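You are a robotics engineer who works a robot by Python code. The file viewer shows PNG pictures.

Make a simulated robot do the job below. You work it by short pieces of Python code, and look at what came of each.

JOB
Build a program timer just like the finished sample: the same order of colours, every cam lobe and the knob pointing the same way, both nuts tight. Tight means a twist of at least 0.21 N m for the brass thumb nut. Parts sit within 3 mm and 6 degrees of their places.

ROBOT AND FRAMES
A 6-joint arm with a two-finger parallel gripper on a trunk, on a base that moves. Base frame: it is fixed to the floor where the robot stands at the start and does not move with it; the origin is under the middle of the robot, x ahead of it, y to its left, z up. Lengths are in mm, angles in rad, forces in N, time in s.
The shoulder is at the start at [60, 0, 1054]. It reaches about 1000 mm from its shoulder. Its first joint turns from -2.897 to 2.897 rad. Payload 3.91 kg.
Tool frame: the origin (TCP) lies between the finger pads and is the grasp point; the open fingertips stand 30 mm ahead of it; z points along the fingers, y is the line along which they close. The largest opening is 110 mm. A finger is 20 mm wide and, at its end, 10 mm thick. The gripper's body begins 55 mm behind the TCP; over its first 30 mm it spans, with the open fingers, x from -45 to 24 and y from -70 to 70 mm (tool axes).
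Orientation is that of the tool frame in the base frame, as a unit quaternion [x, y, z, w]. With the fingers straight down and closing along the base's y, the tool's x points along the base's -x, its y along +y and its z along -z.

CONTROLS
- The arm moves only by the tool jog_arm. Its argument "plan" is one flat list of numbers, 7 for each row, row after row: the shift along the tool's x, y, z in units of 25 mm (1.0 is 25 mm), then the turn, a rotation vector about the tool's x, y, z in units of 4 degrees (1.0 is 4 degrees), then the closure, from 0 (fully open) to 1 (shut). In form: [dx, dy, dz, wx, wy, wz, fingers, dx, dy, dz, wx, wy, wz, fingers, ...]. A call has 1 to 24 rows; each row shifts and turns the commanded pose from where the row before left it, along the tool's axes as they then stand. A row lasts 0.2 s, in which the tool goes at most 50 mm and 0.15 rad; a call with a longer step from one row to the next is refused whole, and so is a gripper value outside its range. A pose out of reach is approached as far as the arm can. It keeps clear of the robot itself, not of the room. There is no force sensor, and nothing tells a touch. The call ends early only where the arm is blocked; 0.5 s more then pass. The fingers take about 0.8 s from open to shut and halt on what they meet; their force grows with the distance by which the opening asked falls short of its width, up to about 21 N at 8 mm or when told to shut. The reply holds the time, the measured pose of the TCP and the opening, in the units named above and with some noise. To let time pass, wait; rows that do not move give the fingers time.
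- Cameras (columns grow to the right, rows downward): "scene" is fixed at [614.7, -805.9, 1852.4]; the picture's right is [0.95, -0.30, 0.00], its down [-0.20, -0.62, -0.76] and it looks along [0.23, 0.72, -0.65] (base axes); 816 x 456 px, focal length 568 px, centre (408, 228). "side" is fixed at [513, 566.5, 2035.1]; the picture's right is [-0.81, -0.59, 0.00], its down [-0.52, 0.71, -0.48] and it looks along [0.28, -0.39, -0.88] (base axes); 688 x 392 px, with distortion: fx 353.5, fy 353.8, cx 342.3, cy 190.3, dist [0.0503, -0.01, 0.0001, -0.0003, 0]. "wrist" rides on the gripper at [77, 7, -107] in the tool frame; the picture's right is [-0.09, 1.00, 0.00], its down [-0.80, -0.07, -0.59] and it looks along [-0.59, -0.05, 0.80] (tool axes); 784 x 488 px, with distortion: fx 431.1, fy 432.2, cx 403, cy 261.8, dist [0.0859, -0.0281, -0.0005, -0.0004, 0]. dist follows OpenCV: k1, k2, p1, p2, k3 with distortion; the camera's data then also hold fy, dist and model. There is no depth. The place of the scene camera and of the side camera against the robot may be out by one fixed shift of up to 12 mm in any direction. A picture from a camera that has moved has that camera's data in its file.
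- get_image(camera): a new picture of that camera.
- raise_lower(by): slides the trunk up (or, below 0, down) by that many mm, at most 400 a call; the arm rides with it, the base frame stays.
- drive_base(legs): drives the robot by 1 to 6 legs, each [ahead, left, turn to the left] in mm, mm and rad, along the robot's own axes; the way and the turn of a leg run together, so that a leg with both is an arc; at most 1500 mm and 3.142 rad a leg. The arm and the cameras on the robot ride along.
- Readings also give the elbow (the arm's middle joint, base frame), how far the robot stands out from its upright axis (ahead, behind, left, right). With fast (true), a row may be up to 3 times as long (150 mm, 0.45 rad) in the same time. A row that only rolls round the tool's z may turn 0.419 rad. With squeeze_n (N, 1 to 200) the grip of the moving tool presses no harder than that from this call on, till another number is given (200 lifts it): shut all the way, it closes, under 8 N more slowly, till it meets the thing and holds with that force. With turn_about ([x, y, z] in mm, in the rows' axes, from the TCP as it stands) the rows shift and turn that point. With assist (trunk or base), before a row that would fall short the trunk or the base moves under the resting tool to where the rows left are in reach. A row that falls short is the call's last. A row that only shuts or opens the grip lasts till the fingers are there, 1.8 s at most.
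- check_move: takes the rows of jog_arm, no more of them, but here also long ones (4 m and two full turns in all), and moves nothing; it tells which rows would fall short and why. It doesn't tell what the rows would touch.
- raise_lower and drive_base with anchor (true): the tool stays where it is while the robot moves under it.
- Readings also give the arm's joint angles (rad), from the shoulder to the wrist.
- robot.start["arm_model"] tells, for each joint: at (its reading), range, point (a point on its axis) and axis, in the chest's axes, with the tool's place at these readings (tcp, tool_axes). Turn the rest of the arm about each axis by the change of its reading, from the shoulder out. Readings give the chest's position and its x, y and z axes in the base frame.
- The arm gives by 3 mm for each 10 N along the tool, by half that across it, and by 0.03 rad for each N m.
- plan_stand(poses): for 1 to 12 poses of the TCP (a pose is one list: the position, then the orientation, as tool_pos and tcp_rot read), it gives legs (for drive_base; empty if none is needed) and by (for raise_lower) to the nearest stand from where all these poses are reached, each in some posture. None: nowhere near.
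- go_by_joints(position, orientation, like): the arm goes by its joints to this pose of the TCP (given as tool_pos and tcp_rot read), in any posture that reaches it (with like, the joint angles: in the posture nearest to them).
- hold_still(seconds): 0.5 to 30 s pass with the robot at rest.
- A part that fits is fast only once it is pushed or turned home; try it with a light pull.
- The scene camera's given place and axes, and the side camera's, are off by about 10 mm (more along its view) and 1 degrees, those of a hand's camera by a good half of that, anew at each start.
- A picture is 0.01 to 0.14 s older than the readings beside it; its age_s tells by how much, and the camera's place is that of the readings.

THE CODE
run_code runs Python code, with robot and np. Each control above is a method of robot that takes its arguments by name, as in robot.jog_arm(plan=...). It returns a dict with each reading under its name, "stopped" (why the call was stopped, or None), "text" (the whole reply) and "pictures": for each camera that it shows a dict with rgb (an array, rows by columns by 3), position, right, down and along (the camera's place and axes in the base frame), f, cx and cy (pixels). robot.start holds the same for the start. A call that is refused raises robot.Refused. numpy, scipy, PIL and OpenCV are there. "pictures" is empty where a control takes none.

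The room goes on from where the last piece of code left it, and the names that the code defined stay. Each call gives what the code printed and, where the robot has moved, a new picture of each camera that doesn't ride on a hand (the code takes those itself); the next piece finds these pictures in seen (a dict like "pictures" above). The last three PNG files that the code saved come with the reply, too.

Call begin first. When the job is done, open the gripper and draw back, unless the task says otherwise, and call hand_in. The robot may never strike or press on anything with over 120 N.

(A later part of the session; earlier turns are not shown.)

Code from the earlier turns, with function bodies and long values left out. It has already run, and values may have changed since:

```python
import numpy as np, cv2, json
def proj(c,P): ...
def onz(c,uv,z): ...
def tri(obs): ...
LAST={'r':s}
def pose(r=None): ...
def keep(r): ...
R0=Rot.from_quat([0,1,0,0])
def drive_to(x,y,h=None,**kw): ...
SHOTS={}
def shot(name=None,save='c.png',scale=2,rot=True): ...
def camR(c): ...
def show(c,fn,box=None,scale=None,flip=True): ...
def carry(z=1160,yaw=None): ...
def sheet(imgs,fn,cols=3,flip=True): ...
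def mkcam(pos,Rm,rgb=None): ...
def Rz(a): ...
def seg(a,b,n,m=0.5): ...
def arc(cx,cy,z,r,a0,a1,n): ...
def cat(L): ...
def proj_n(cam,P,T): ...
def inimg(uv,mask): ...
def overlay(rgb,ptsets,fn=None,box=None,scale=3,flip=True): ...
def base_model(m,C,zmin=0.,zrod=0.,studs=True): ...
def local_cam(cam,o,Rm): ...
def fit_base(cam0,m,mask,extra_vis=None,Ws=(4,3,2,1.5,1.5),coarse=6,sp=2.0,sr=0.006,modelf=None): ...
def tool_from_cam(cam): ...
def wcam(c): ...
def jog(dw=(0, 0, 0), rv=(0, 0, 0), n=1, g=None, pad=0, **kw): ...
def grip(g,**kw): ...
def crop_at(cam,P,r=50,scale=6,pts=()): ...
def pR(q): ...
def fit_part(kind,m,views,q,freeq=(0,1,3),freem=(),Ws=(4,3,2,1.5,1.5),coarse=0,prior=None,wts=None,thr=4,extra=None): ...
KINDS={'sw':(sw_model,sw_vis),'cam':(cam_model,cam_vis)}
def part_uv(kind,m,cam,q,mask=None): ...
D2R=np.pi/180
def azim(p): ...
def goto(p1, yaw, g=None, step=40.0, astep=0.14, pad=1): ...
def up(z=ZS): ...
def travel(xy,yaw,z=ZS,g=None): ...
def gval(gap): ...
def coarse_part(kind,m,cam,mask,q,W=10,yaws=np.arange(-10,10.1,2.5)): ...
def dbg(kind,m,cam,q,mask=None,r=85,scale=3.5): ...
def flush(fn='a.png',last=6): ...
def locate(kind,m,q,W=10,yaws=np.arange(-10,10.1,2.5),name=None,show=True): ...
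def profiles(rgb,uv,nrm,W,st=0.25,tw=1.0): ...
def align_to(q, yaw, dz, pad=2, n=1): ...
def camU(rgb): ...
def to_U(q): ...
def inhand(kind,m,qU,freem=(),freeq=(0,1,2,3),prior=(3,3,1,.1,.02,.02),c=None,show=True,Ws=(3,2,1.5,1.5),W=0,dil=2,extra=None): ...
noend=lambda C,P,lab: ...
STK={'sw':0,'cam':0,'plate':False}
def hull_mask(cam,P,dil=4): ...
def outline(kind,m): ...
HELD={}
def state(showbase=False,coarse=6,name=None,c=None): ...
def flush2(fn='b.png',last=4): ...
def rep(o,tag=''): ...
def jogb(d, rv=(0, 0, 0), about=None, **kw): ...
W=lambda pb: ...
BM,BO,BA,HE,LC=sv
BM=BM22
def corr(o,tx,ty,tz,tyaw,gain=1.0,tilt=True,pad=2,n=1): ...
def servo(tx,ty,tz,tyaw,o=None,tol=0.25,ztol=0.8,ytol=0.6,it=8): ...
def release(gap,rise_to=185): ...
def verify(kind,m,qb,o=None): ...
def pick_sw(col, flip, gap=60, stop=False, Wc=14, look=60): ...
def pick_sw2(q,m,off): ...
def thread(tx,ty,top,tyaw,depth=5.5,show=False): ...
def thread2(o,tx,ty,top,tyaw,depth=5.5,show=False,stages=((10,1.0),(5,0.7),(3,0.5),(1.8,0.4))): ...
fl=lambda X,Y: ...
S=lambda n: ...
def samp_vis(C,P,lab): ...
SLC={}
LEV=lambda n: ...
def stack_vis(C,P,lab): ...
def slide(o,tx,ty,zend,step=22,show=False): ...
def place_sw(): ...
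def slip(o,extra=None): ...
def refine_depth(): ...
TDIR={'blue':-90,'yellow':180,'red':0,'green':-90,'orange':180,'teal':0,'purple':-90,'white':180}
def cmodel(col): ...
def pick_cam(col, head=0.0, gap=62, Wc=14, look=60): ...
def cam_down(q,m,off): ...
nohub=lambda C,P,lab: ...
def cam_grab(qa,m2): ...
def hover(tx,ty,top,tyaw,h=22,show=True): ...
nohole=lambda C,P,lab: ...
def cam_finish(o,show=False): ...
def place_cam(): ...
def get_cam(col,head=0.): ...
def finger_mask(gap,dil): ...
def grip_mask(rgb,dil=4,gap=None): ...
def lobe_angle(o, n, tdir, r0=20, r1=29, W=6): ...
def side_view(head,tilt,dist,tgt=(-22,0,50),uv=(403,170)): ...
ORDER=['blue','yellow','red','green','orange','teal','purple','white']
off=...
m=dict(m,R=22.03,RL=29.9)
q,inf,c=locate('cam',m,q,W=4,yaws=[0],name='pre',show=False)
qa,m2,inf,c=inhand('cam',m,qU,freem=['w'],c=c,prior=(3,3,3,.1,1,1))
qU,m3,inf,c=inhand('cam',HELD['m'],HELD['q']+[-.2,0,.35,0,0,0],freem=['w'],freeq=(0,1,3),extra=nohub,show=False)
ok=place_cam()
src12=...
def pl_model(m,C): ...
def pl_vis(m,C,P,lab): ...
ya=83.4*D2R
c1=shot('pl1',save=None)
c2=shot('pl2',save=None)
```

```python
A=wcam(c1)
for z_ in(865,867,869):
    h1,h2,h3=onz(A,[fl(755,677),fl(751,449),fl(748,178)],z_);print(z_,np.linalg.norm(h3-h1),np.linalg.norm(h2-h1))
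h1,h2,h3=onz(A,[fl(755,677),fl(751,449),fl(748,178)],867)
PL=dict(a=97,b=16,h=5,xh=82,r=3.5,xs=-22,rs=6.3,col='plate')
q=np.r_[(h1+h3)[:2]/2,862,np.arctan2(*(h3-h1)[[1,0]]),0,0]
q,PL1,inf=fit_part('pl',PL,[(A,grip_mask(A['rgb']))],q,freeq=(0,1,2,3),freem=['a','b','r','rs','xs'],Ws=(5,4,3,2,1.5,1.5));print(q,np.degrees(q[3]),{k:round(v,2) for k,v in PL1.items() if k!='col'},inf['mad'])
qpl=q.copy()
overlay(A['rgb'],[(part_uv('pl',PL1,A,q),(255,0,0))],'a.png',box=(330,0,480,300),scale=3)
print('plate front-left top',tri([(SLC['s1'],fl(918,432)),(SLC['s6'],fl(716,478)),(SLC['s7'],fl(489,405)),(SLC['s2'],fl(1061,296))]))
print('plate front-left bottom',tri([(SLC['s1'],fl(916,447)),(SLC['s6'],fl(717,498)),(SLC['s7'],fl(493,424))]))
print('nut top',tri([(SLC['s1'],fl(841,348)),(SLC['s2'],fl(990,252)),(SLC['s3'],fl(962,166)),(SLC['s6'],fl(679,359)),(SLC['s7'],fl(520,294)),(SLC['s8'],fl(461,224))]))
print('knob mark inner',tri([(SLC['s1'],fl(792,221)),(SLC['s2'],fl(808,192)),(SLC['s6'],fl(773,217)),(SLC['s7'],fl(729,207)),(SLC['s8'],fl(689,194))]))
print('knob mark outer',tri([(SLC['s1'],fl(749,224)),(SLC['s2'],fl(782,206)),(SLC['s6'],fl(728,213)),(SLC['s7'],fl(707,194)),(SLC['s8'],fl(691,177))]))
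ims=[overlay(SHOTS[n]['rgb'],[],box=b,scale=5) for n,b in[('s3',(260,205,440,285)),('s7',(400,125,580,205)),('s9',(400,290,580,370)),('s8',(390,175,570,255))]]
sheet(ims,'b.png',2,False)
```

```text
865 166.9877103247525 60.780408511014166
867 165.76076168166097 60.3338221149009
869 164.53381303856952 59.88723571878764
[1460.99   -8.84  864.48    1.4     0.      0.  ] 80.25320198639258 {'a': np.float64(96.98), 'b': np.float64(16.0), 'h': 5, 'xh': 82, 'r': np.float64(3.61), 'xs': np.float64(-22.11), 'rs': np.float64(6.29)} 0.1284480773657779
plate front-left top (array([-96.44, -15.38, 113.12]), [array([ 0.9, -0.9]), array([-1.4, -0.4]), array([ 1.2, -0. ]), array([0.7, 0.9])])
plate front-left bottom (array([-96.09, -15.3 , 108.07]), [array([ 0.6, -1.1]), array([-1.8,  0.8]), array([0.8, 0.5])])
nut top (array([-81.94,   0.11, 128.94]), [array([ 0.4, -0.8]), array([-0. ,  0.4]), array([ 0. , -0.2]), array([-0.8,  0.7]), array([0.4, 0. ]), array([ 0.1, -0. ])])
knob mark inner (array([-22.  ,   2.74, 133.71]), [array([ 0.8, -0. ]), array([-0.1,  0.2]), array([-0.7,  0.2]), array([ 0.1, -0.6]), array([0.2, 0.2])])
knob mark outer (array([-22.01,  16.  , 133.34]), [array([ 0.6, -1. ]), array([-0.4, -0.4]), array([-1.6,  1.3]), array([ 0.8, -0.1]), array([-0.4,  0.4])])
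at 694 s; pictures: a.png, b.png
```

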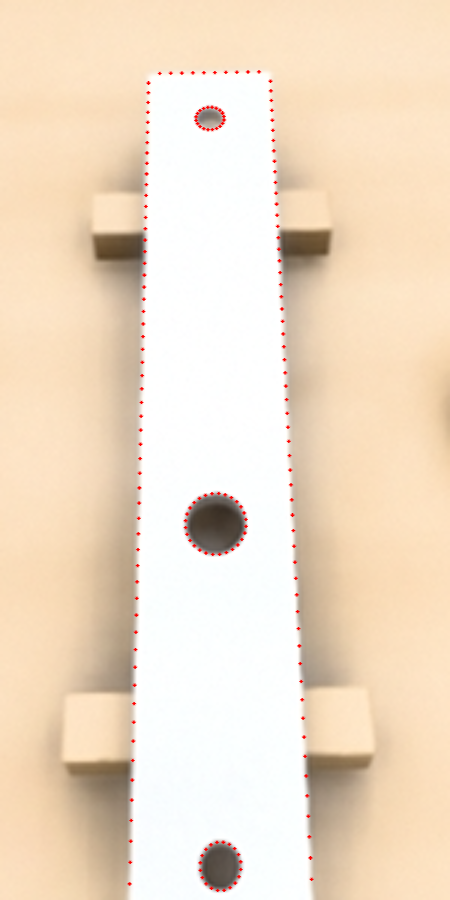

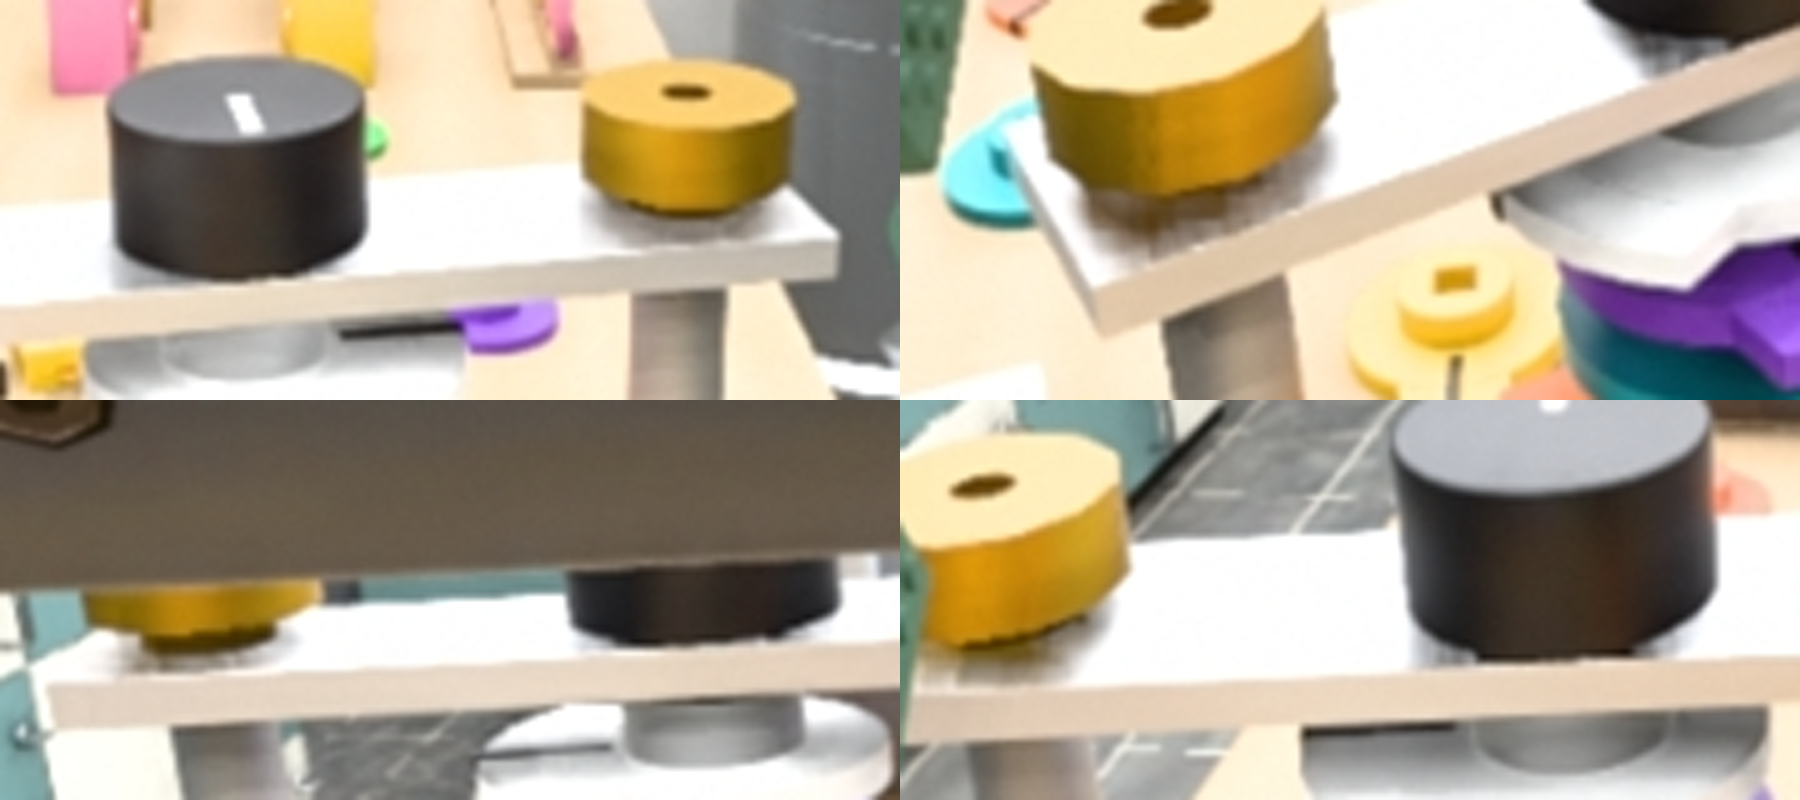

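```python
PL=dict(a=97,b=16,h=5,xh=82,r=3.62,xs=-22,rs=6.3,col='plate');m=PL;q=qpl.copy()
def gp(q,x0=-26): 
    g=q.copy();g[:3]=q[:3]+pR(q)@[x0,0,0];return g
grip(gval(52))
g_=gp(q);goto([g_[0],g_[1],q[2]+27+45],q[3],pad=2,step=25)
q,inf,c=locate('pl',m,q,W=10,yaws=[-1,0,1],show=False)
align_to(gp(q),q[3],27+12)
q,inf,c=locate('pl',m,q,W=6,yaws=[0],show=False)
align_to(gp(q),q[3],27)
q,inf,c=locate('pl',m,q,W=4,yaws=[0],show=False,name='pre');qU=to_U(q)
qa,m2,inf,c=inhand('pl',m,qU,freem=['b','r','rs'],c=c,prior=(3,3,3,.1,1,1),show=False)
overlay(c['rgb'],[(part_uv('pl',m2,camU(None),qa),(255,0,0))],'a.png',box=(230,0,580,345),scale=3);None
```

```text
part [1460.94   -8.28  865.05] 80.38 n 142 mad 0.14 sd [0.03 0.07 0.18] in tool [-26.17   0.68  71.92]
  part [1461.6    -9.17  864.41] 80.4 n 131 mad 0.14 sd [0.03 0.06 0.12] in tool [-25.61   0.11  39.15]
  part [1461.68   -9.43  863.94] 80.26 n 124 mad 0.16 sd [0.03 0.08 0.13] in tool [-26.51   0.82  27.29]
  in hand [ 26.38   0.83 -27.12] [0.24 0.   0.  ] {'b': 15.94, 'r': 3.71, 'rs': 6.39} n 124 mad 0.08 sd [0.04 0.03 0.12]
at 699 s; pictures: scene, side, a.png
```

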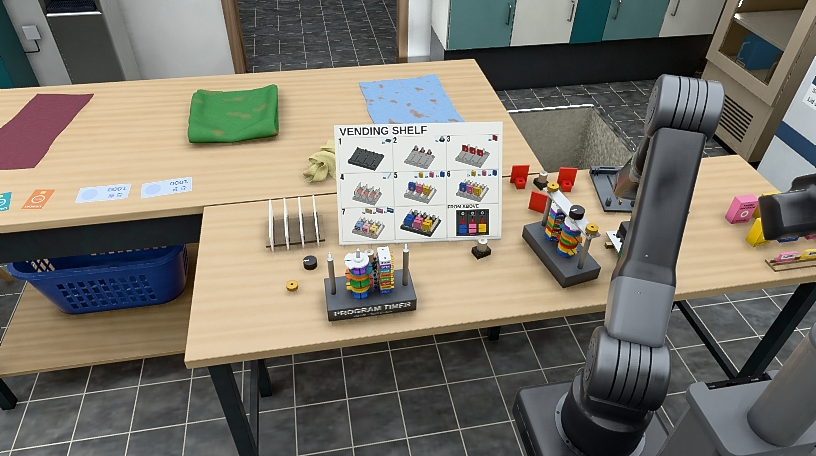

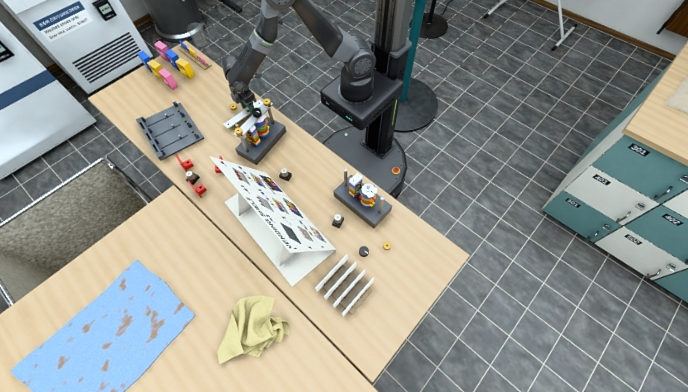

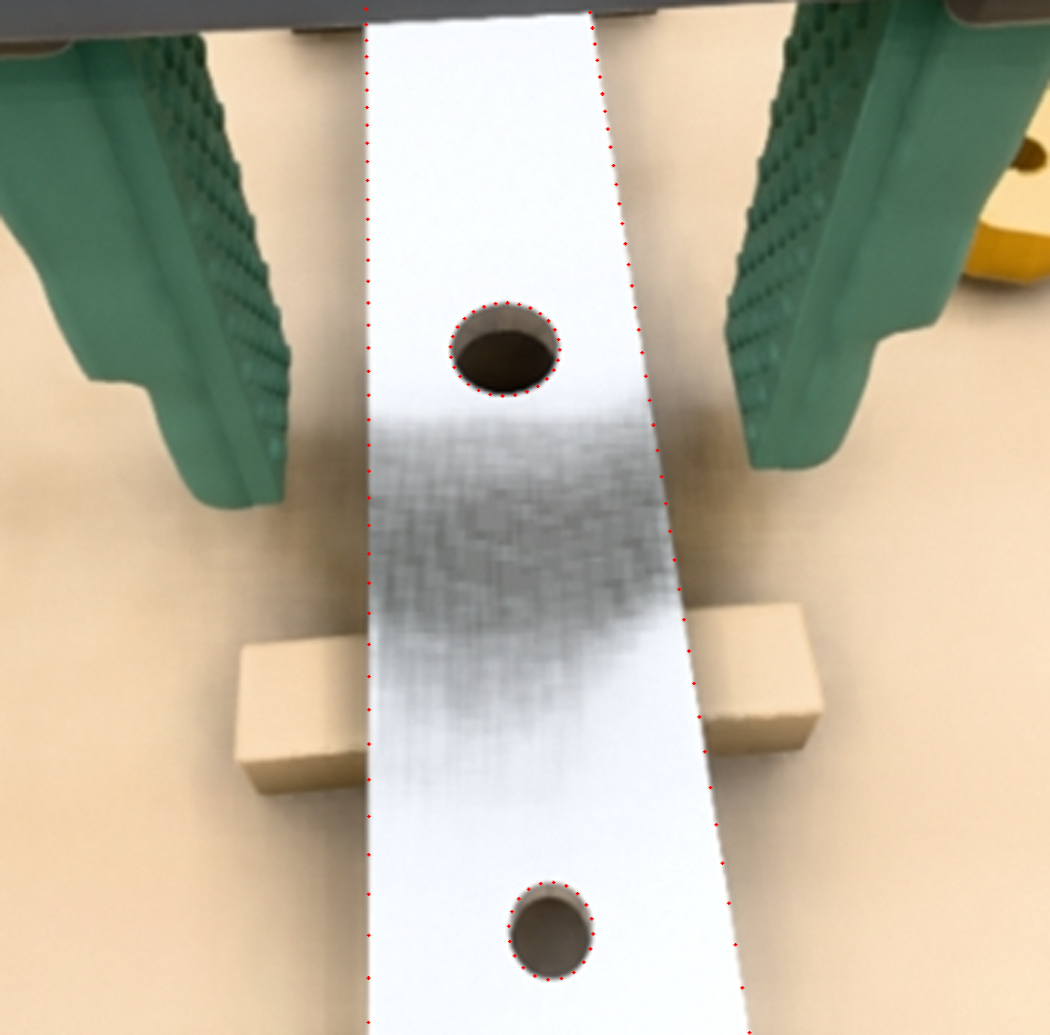

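```python
p,R=pose();jog(R.apply([0,0.6,0]),pad=2)
print(grip(gval(37)),grip(1.0))
qU=np.r_[qa[0],0,qa[2],0,0,0]
q1,m3,inf,c=inhand('pl',m2,qU,freeq=(0,1,2,3,5),prior=(3,3,3,.1,1,.05),show=False,W=4)
jog([0,0,12],n=3,pad=2)
q1,m3,inf,c=inhand('pl',m2,q1,freeq=(0,1,2,3,5),prior=(3,3,3,.1,1,.05),show=False)
keep(robot.hold_still(seconds=2))
q1,m3,inf,c=inhand('pl',m2,q1,freeq=(0,1,2,3,5),prior=(3,3,3,.1,1,.05),show=False);print(LAST['r']['finger_gap'])
overlay(c['rgb'],[(part_uv('pl',m2,camU(None),q1),(255,0,0))],'a.png',box=(230,0,580,345),scale=3);None
```

```text
37.6 31.8
  in hand [ 26.2    0.19 -27.64] [ 0.33  0.   -0.22] {} n 107 mad 0.09 sd [0.06 0.03 0.11]
  in hand [ 26.02   0.21 -27.48] [0.35 0.   0.06] {} n 107 mad 0.32 sd [0.09 0.05 0.2 ]
  in hand [ 26.19   0.22 -27.66] [ 0.34  0.   -0.2 ] {} n 107 mad 0.10 sd [0.06 0.03 0.11]
31.8
at 704 s; pictures: scene, side, a.png
```

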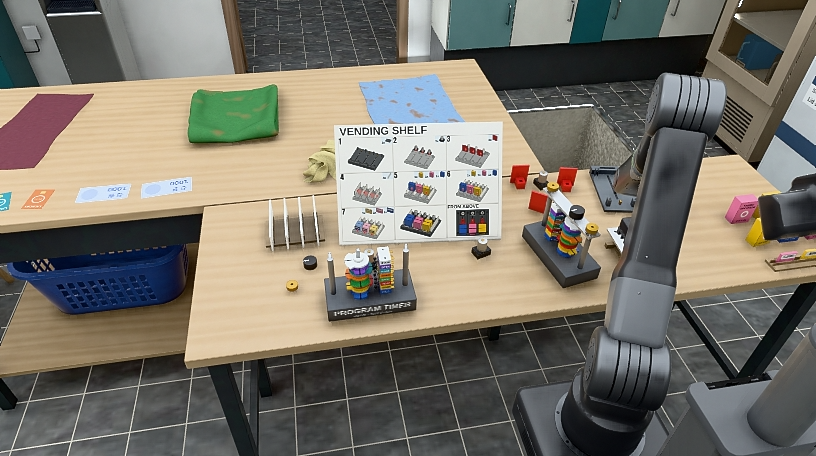

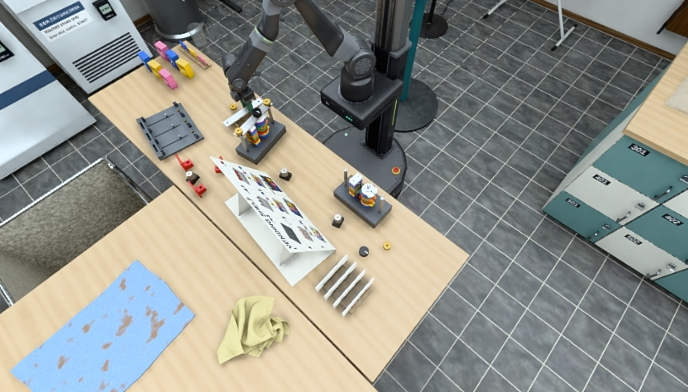

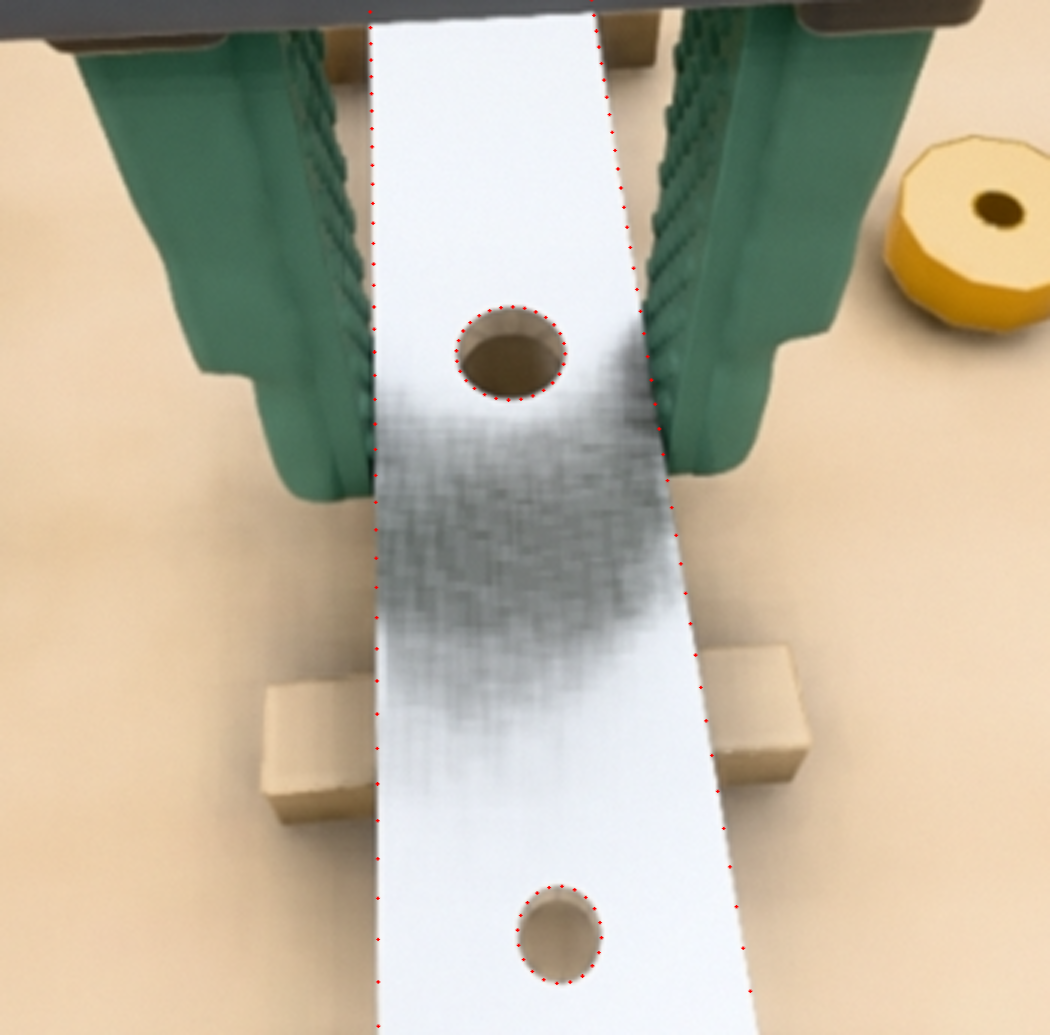

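```python
m2['outline']=[(-92,-16),(-92,16),(60,16),(60,-16)]
HELD.clear();HELD.update(kind='pl',m=m2,q=q1,extra=None)
o=hover(0,-28,124.8,0.,h=12)
corr(o,0,-28,124.8+7,0.);o=state(True);rep(o)
corr(o,0,0,124.8+7,0.,n=3);o=state(True);rep(o)
flush2()
```

```text
hover part [  0.16 -28.74 135.73] yaw 0.51 tilt [-0.19 -0.17] n 32 mad 0.21 sd [0.37 0.36 2.04] d [ 0.81  0.25 -1.88]
  slip [ 0.1  -0.05 -0.04  0.14]
 part [ -1.16 -28.24 137.88] yaw -0.40 tilt [-0.28  0.18] n 29 mad 0.11 sd [0.31 0.39 1.65] d [-1.43 -0.75  4.74]
 part [  0.99   0.2  127.06] yaw -0.05 tilt [ 0.05 -0.22] n 37 mad 0.09 sd [2.5  0.44 0.3 ] d [-0.    0.4   0.23]
at 714 s; pictures: scene, side, b.png
```

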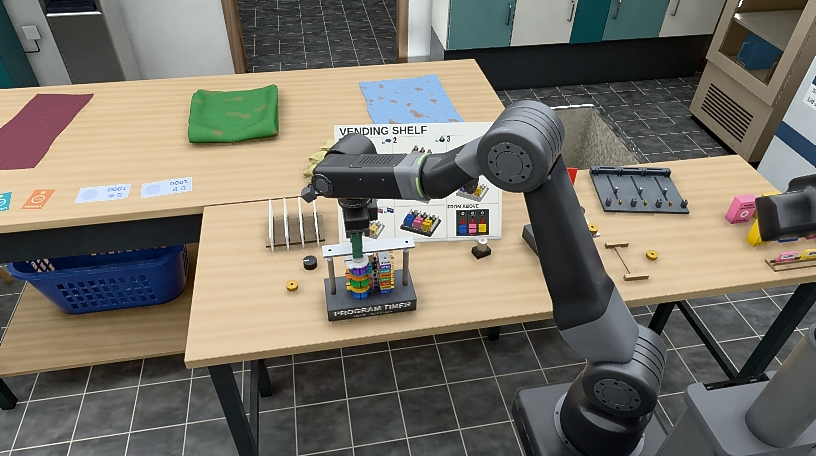

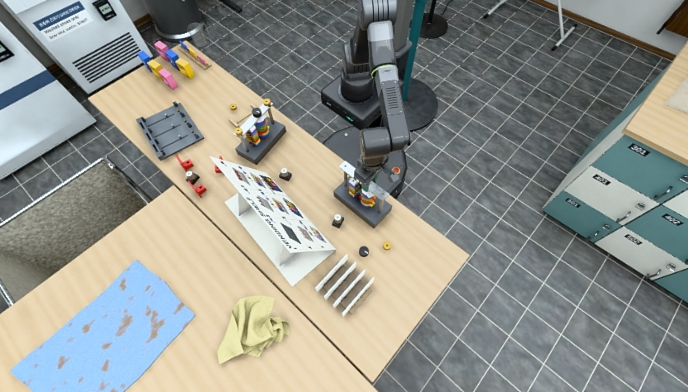

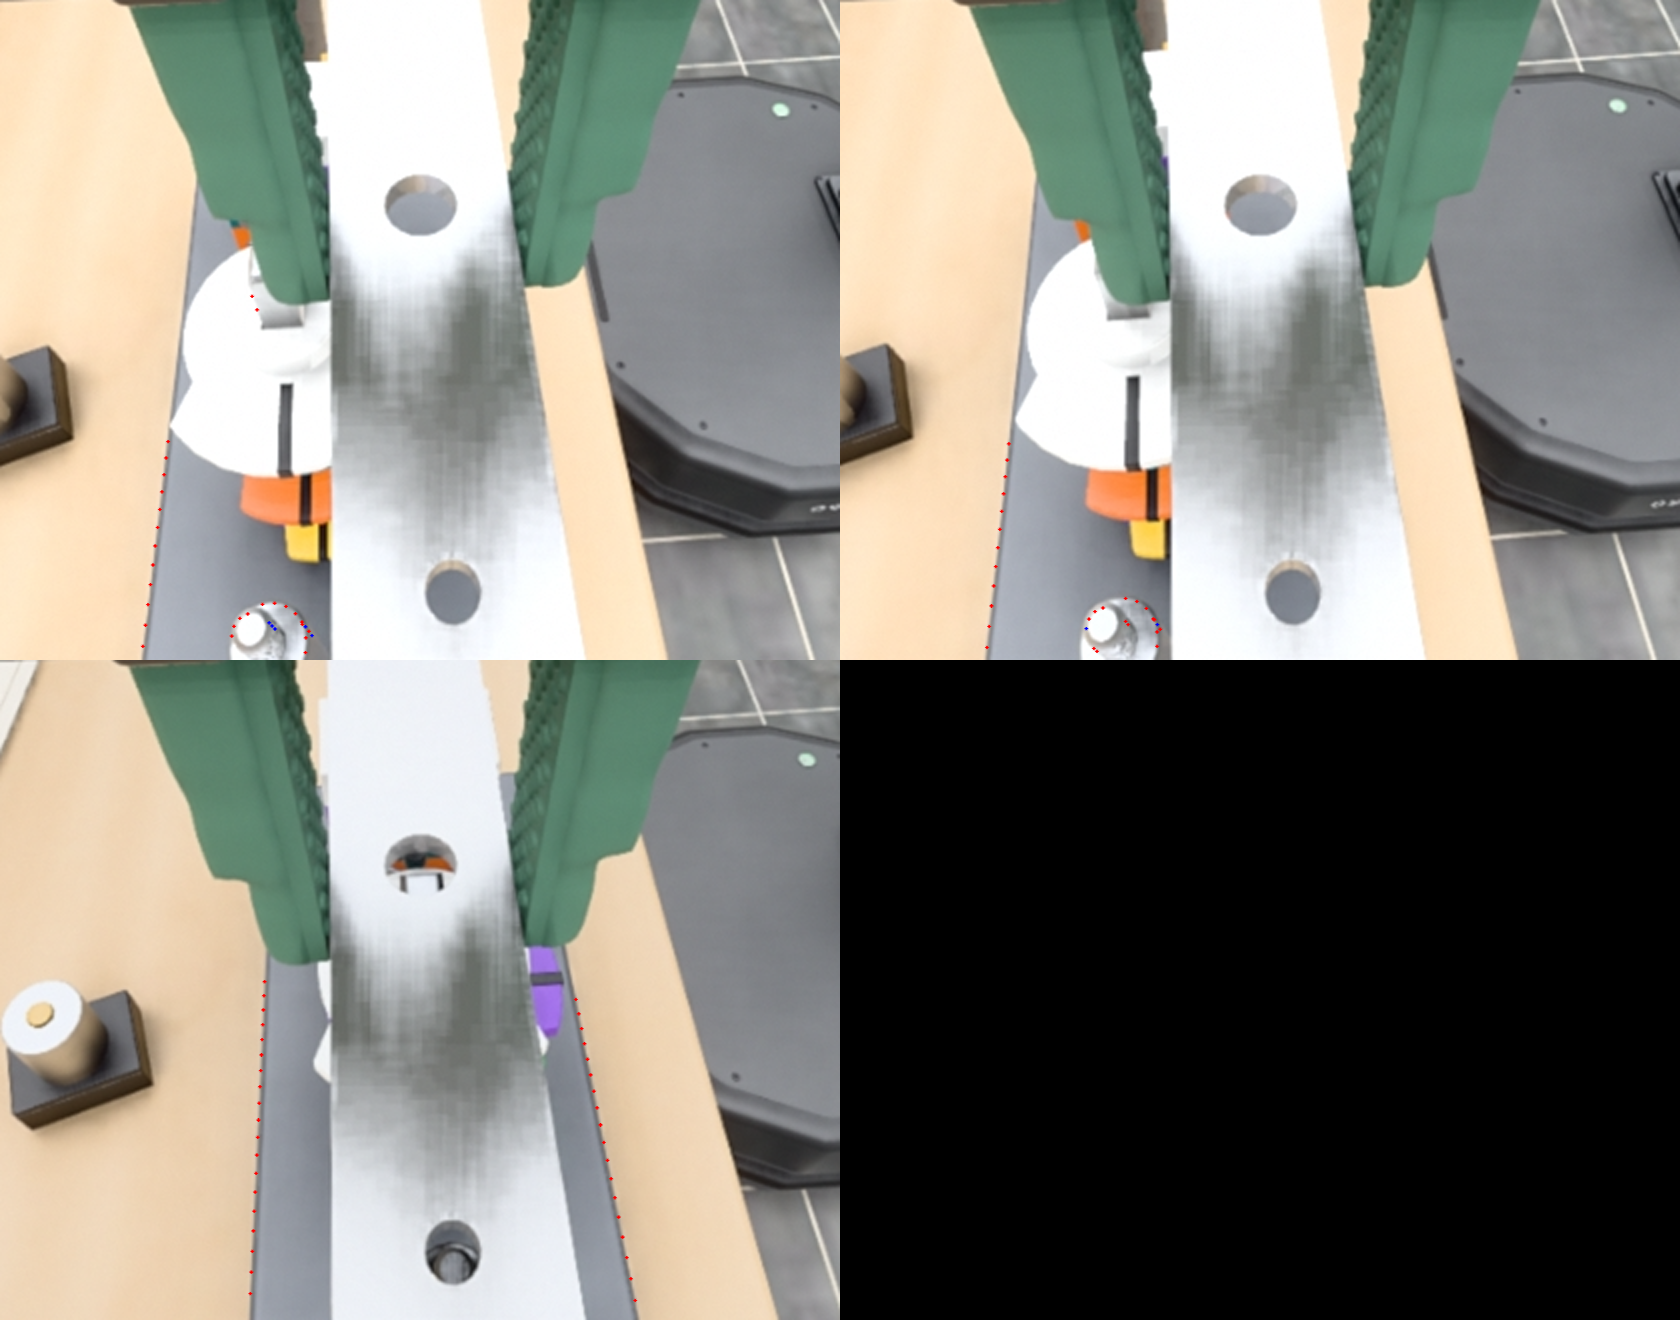

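```python
def holes_view(o,fn='a.png'):
    cam=o['cam'];ims=[]
    st,_=arc(-82,0,124.6,2.1,0,2*np.pi,16);st2,_=arc(-82,0,123.6,3.0,0,2*np.pi,20)
    w=2.9;sh=np.vstack([seg([-22+a*w,b*w,124.6],[-22+a2*w,b2*w,124.6],5)[0] for (a,b),(a2,b2) in zip([(1,1),(-1,1),(-1,-1),(1,-1)],[(-1,1),(-1,-1),(1,-1),(1,1)])])
    for P,pts in(([-82,0,127],[(proj(cam,st),(255,0,0)),(proj(cam,st2),(0,255,0))]),([-22,0,128],[(proj(cam,sh),(255,0,0))])):
        ims.append(crop_at(cam,P,r=26,scale=14,pts=pts))
    sheet(ims,fn,2,False)
holes_view(o)
inhand('pl',m2,HELD['q'],freeq=(0,1,2,3,5),prior=(3,3,3,.1,1,.05),show=False,c=o['c']);None
```

```text
in hand [ 26.28   0.19 -27.76] [ 0.3   0.   -0.05] {} n 94 mad 0.12 sd [0.06 0.03 0.12]
at 714 s; pictures: a.png
```

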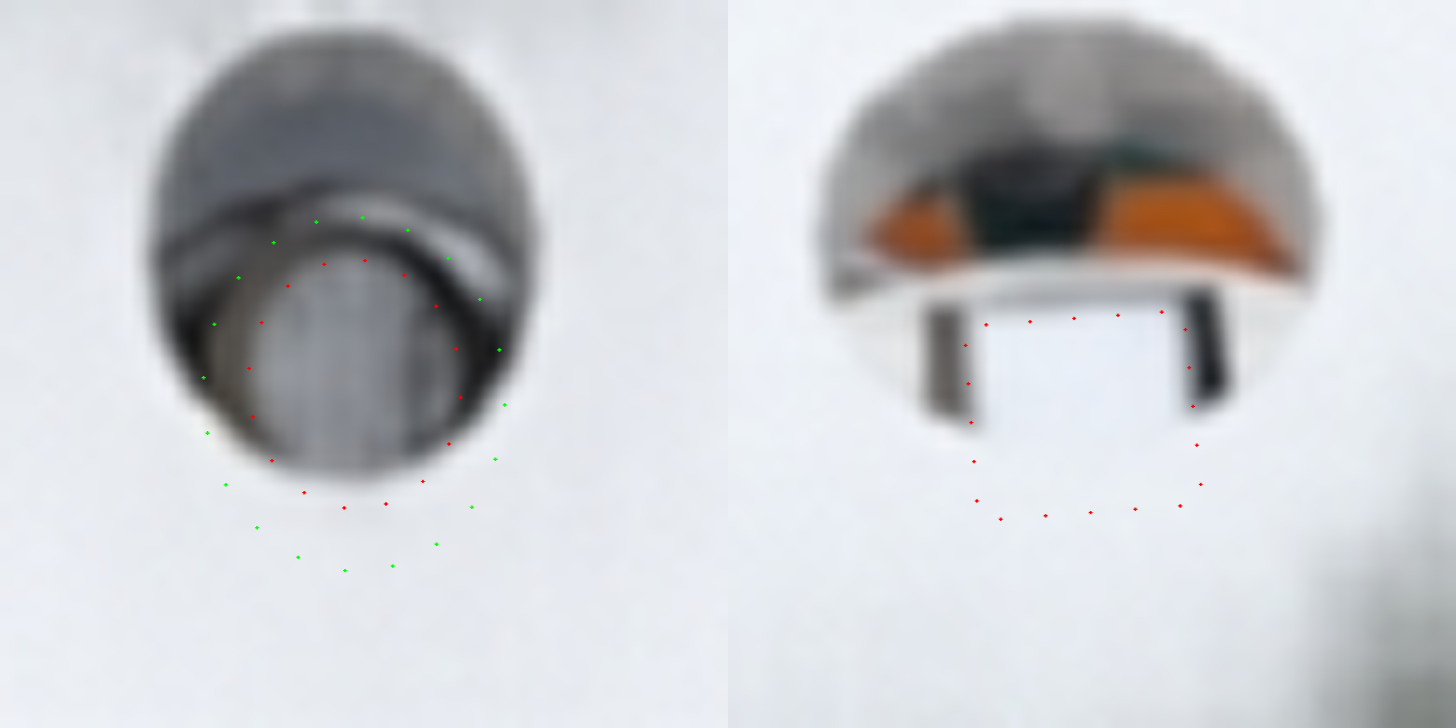

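```python
src13=r'''
def thru_model(C):
    P,T,lab=base_model(BM,C);k=np.char.startswith(lab,'e');L=[(P[lab==l],T[lab==l],l) for l in('eB','eF','eL','eR')]
    L.append((*arc(-82,0,124.6,2.12,0,2*np.pi,24),'Xa'));w=2.9
    for (a,b),(a2,b2) in[((1,-1),(1,1)),((1,1),(-1,1)),((1,-1),(-1,-1))]: L.append((*seg([-22+a*w,b*w,124.6],[-22+a2*w,b2*w,124.6],6),'Xb'))
    return cat(L)
def pstate(coarse=0,x0=None):
    c=shot(save=None);qU=HELD['q'];cu=camU(None);m=HELD['m']
    hm=hull_mask(cu,outline('pl',m)@pR(qU).T+qU[:3])
    for x_,r_ in((-82,m['r']),(-22,m['rs'])):
        ins=[hull_mask(cu,arc(x_,0,z_,r_-0.45,0,2*np.pi,24)[0]@pR(qU).T+qU[:3],0) for z_ in(0,5)];hm&=~(ins[0]&ins[1])
    mask=grip_mask(c['rgb'],4)|hm;cam0=local_cam(wcam(c),BO,Rz(BA))
    ev=lambda C,P,lab:stack_vis(C,P,lab)
    cam,inf=fit_base(cam0,BM,mask,extra_vis=lambda C,P,lab:ev(C,P,lab)&np.char.startswith(lab,'e'),sp=2.5,sr=.004,coarse=0,modelf=thru_model,Ws=(5,4,2,1.5))
    # search along x for the stud and the shaft
    best=(-1,None);dxs=np.arange(-3,3.01,.1)
    for dx in dxs:
        c2=mkcam(cam['position']+[dx,0,0],camR(cam),c['rgb']);P,T,lab=thru_model(c2['position']);k=np.char.startswith(lab,'X');uv,nr=proj_n(c2,P[k],T[k]);ok=inimg(uv,mask)
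        if ok.sum()<8: continue
        s_,g=profiles(c['rgb'],uv[ok],nr[ok],1.0);v=np.sqrt(g[:,len(s_)//2]).mean()
        if v>best[0]: best=(v,c2)
    cam,inf=fit_base(best[1],BM,mask,extra_vis=ev,sp=2.5,sr=.004,coarse=0,modelf=thru_model,Ws=(1.5,1.5))
    p,R=tool_from_cam(cam);RU=(R*R0.inv());Rp=RU.as_matrix()@pR(qU)
    return dict(cam=cam,inf=inf,c=c,p=p,R=R,pp=p+RU.apply(qU[:3]),yaw=np.arctan2(Rp[1,0],Rp[0,0]),tilt=Rp[:2,2])
'''
open('vis13.py','w').write(src13);exec(src13)
HELD['q'][5]=-0.1*D2R
o=pstate();rep(o)
jogb([-0.7*o['pp'][0],-0.7*o['pp'][1],0],pad=3);o=pstate();rep(o);holes_view(o)
```

```text
part [  1.     0.2  127.04] yaw -0.04 tilt [ 0.18 -0.22] n 37 mad 0.10 sd [2.5  0.44 0.3 ] d [ 0.    0.01 -0.01]
 part [  0.79   0.16 126.98] yaw -0.02 tilt [ 0.14 -0.22] n 37 mad 0.08 sd [2.5  0.44 0.29] d [ 0.    0.01 -0.01]
at 715 s; pictures: scene, side, a.png
```

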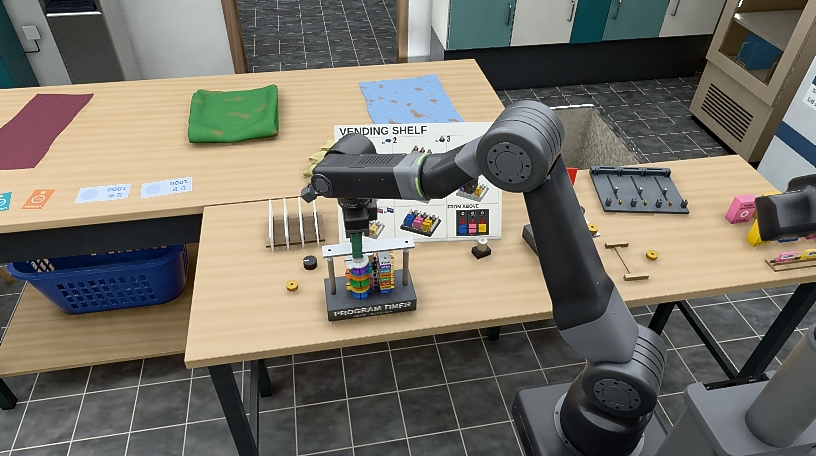

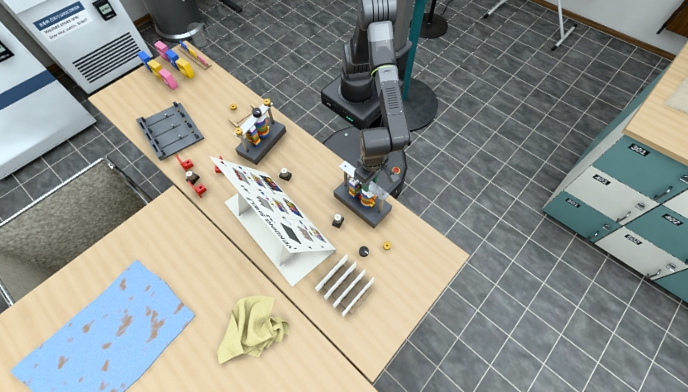

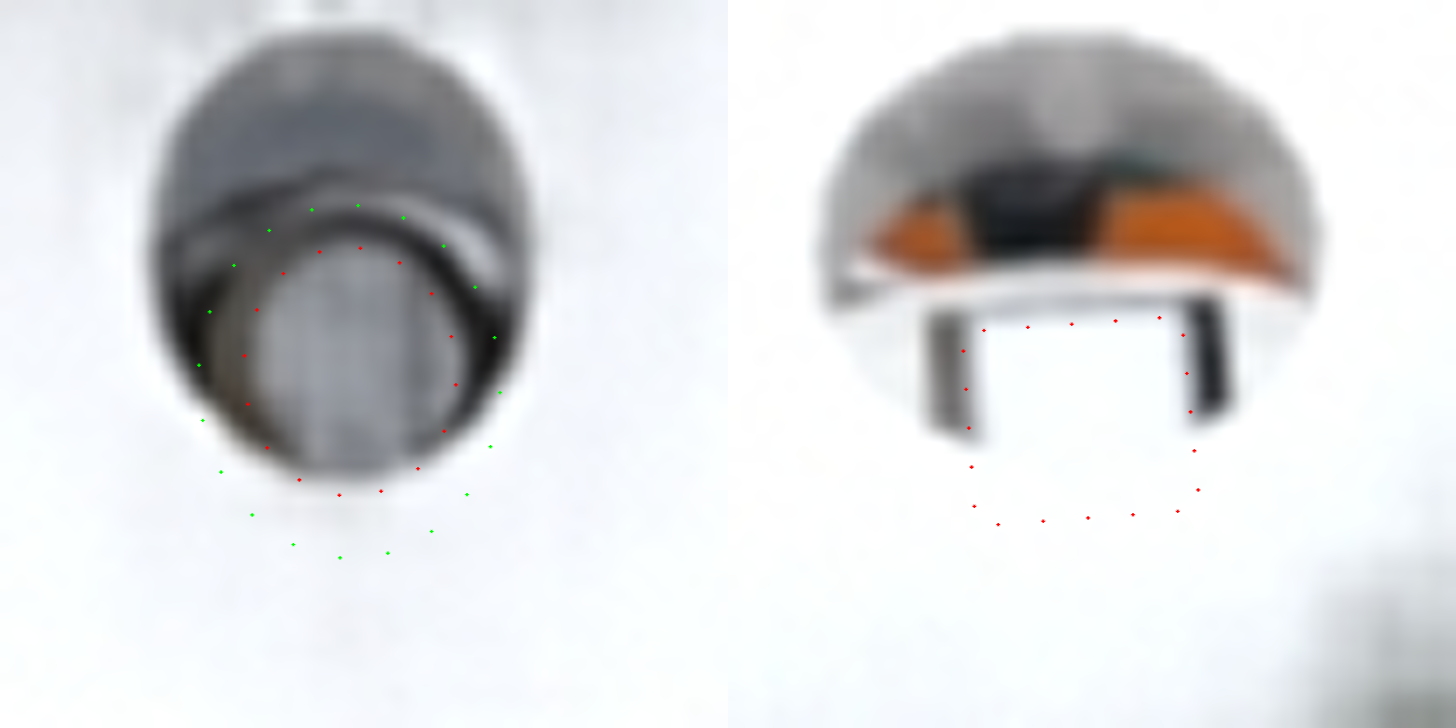

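```python
def pl_check(o):
    cam=camU(o['c']['rgb']);mask=grip_mask(o['c']['rgb'],2)
    q,_,inf=fit_part('pl',HELD['m'],[(cam,mask)],HELD['q'],freeq=(0,1,2,3,5),Ws=(3,2,1.5),prior=(3,3,3,.1,1,.05))
    d=q-HELD['q'];return np.r_[d[:3],np.degrees(d[[3,5]])]
z=o['pp'][2]
for i,dz in enumerate((-1.0,-1.3,-1.5,-1.5,-1.5)):
    e=np.clip(-o['pp'][:2]*0.3,-.25,.25) if i<3 else np.zeros(2)
    jogb([e[0],e[1],dz],pad=2);z+=dz;o=pstate();d=pl_check(o);rep(o,'lag %.1f'%(o['pp'][2]-z));print('   in hand change',d)
    if o['pp'][2]-z>1.8 or abs(d[4])>0.8: break
holes_view(o)
```

```text
lag 0.8 part [ -0.7    0.08 126.82] yaw -0.01 tilt [ 0.11 -0.2 ] n 38 mad 0.10 sd [2.5  0.44 0.29] d [-0.    0.    0.01]
   in hand change [ 0.07 -0.06 -0.2  -0.05  0.17]
lag 0.8 part [  0.24   0.39 125.49] yaw -0.05 tilt [ 0.15 -0.22] n 38 mad 0.07 sd [2.5  0.44 0.29] d [0.   0.   0.02]
   in hand change [ 0.07 -0.05 -0.15 -0.04  0.1 ]
lag 0.3 part [ -0.17   0.18 123.43] yaw -0.01 tilt [ 0.09 -0.21] n 38 mad 0.06 sd [2.5  0.44 0.28] d [-0.    0.01  0.01]
   in hand change [ 0.07 -0.02 -0.06 -0.03  0.04]
lag 0.7 part [ -0.35   0.72 122.35] yaw -0.01 tilt [ 0.08 -0.22] n 37 mad 0.11 sd [2.5  0.44 0.29] d [-0.    0.    0.01]
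   in hand change [ 0.09 -0.02 -0.06 -0.03  0.03]
lag 0.4 part [  0.41   0.27 120.61] yaw -0.07 tilt [ 0.05 -0.11] n 38 mad 0.08 sd [2.5  0.44 0.28] d [ 0.    0.01 -0.01]
   in hand change [ 0.06 -0.18 -0.23 -0.14  0.28]
at 718 s; pictures: scene, side, a.png
```

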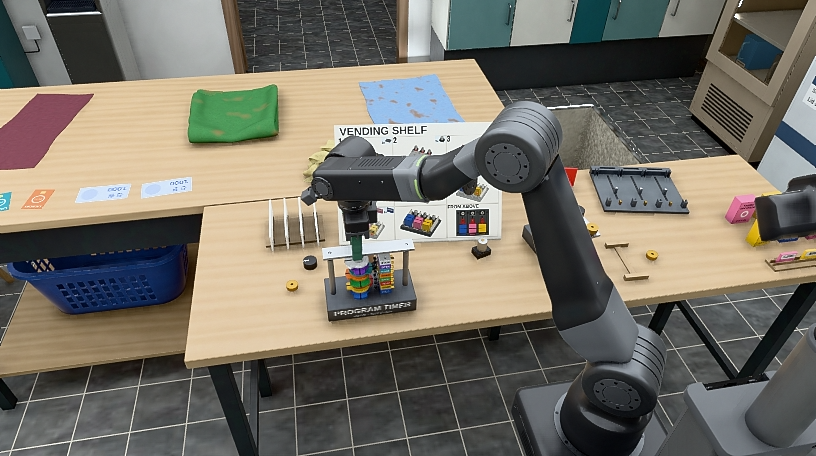

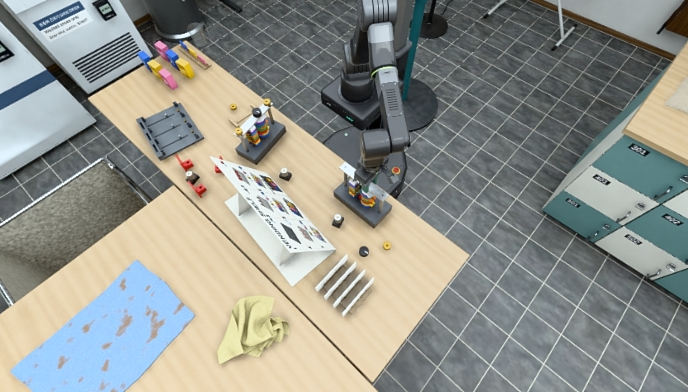

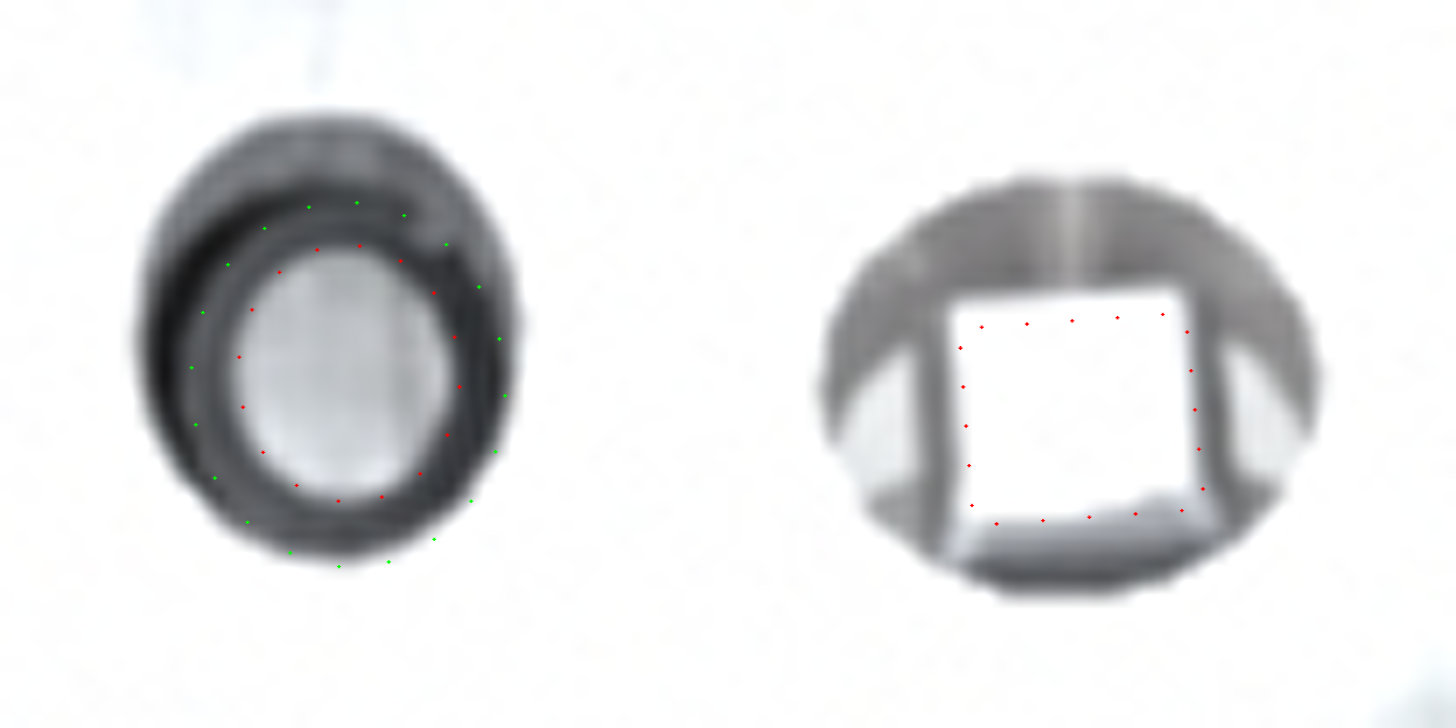

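```python
def zstate():
    o=state(coarse=0);return o
z=o['pp'][2];good=True
for dz in(-3,-3,-3,-2.2):
    jogb([0,0,dz],pad=2,n=2);z+=dz;o=zstate();d=pl_check(o);rep(o,'lag %.1f'%(o['pp'][2]-z));print('   in hand change',d)
    if o['pp'][2]-z>1.8 or abs(d[4])>1.0: good=False;break
if good:
    jogb([0,0,108.0-o['pp'][2]],pad=2);o=zstate();rep(o)
    release(46,rise_to=190);STK['plate']=True
    o=side_view(90,0.35,270,tgt=(0,0,90));show(o['c'],'a.png')
```

```text
lag 0.0 part [  0.     0.56 117.64] yaw -0.09 tilt [ 0.06 -0.1 ] n 38 mad 0.08 sd [2.5  0.45 0.28] d [-0.   -0.38  0.45]
   in hand change [ 0.07 -0.    0.04 -0.01  0.01]
lag -0.2 part [  0.58   0.63 114.45] yaw -0.09 tilt [-0.04 -0.13] n 38 mad 0.06 sd [2.5  0.46 0.28] d [0.   1.45 1.21]
   in hand change [ 0.06 -0.    0.21 -0.02 -0.15]
lag -0.2 part [  0.13   0.45 111.42] yaw -0.10 tilt [ 0.06 -0.12] n 39 mad 0.06 sd [2.5  0.45 0.27] d [0.   0.61 0.63]
   in hand change [-0.   -0.01  0.19 -0.02 -0.05]
lag 0.3 part [  0.69   0.47 109.69] yaw -0.05 tilt [-0.05 -0.11] n 38 mad 0.09 sd [2.5  0.44 0.27] d [ 0.   -0.24 -0.45]
   in hand change [ 0.04 -0.01  0.2  -0.02 -0.14]
 part [  1.07   0.4  108.96] yaw -0.04 tilt [-0.06 -0.11] n 38 mad 0.08 sd [2.5  0.45 0.26] d [ 0.   -0.46  0.42]
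tips [-67.74 -69.84 180.14] [ 62.26 -69.84 180.14]
 part [ -2.86 -79.15 209.07] yaw 0.00 tilt 0.0 n 135 mad 0.11 sd [0.09 0.14 0.16] d [-1.04 -0.93  1.42]
at 731 s; pictures: scene, side, a.png
```

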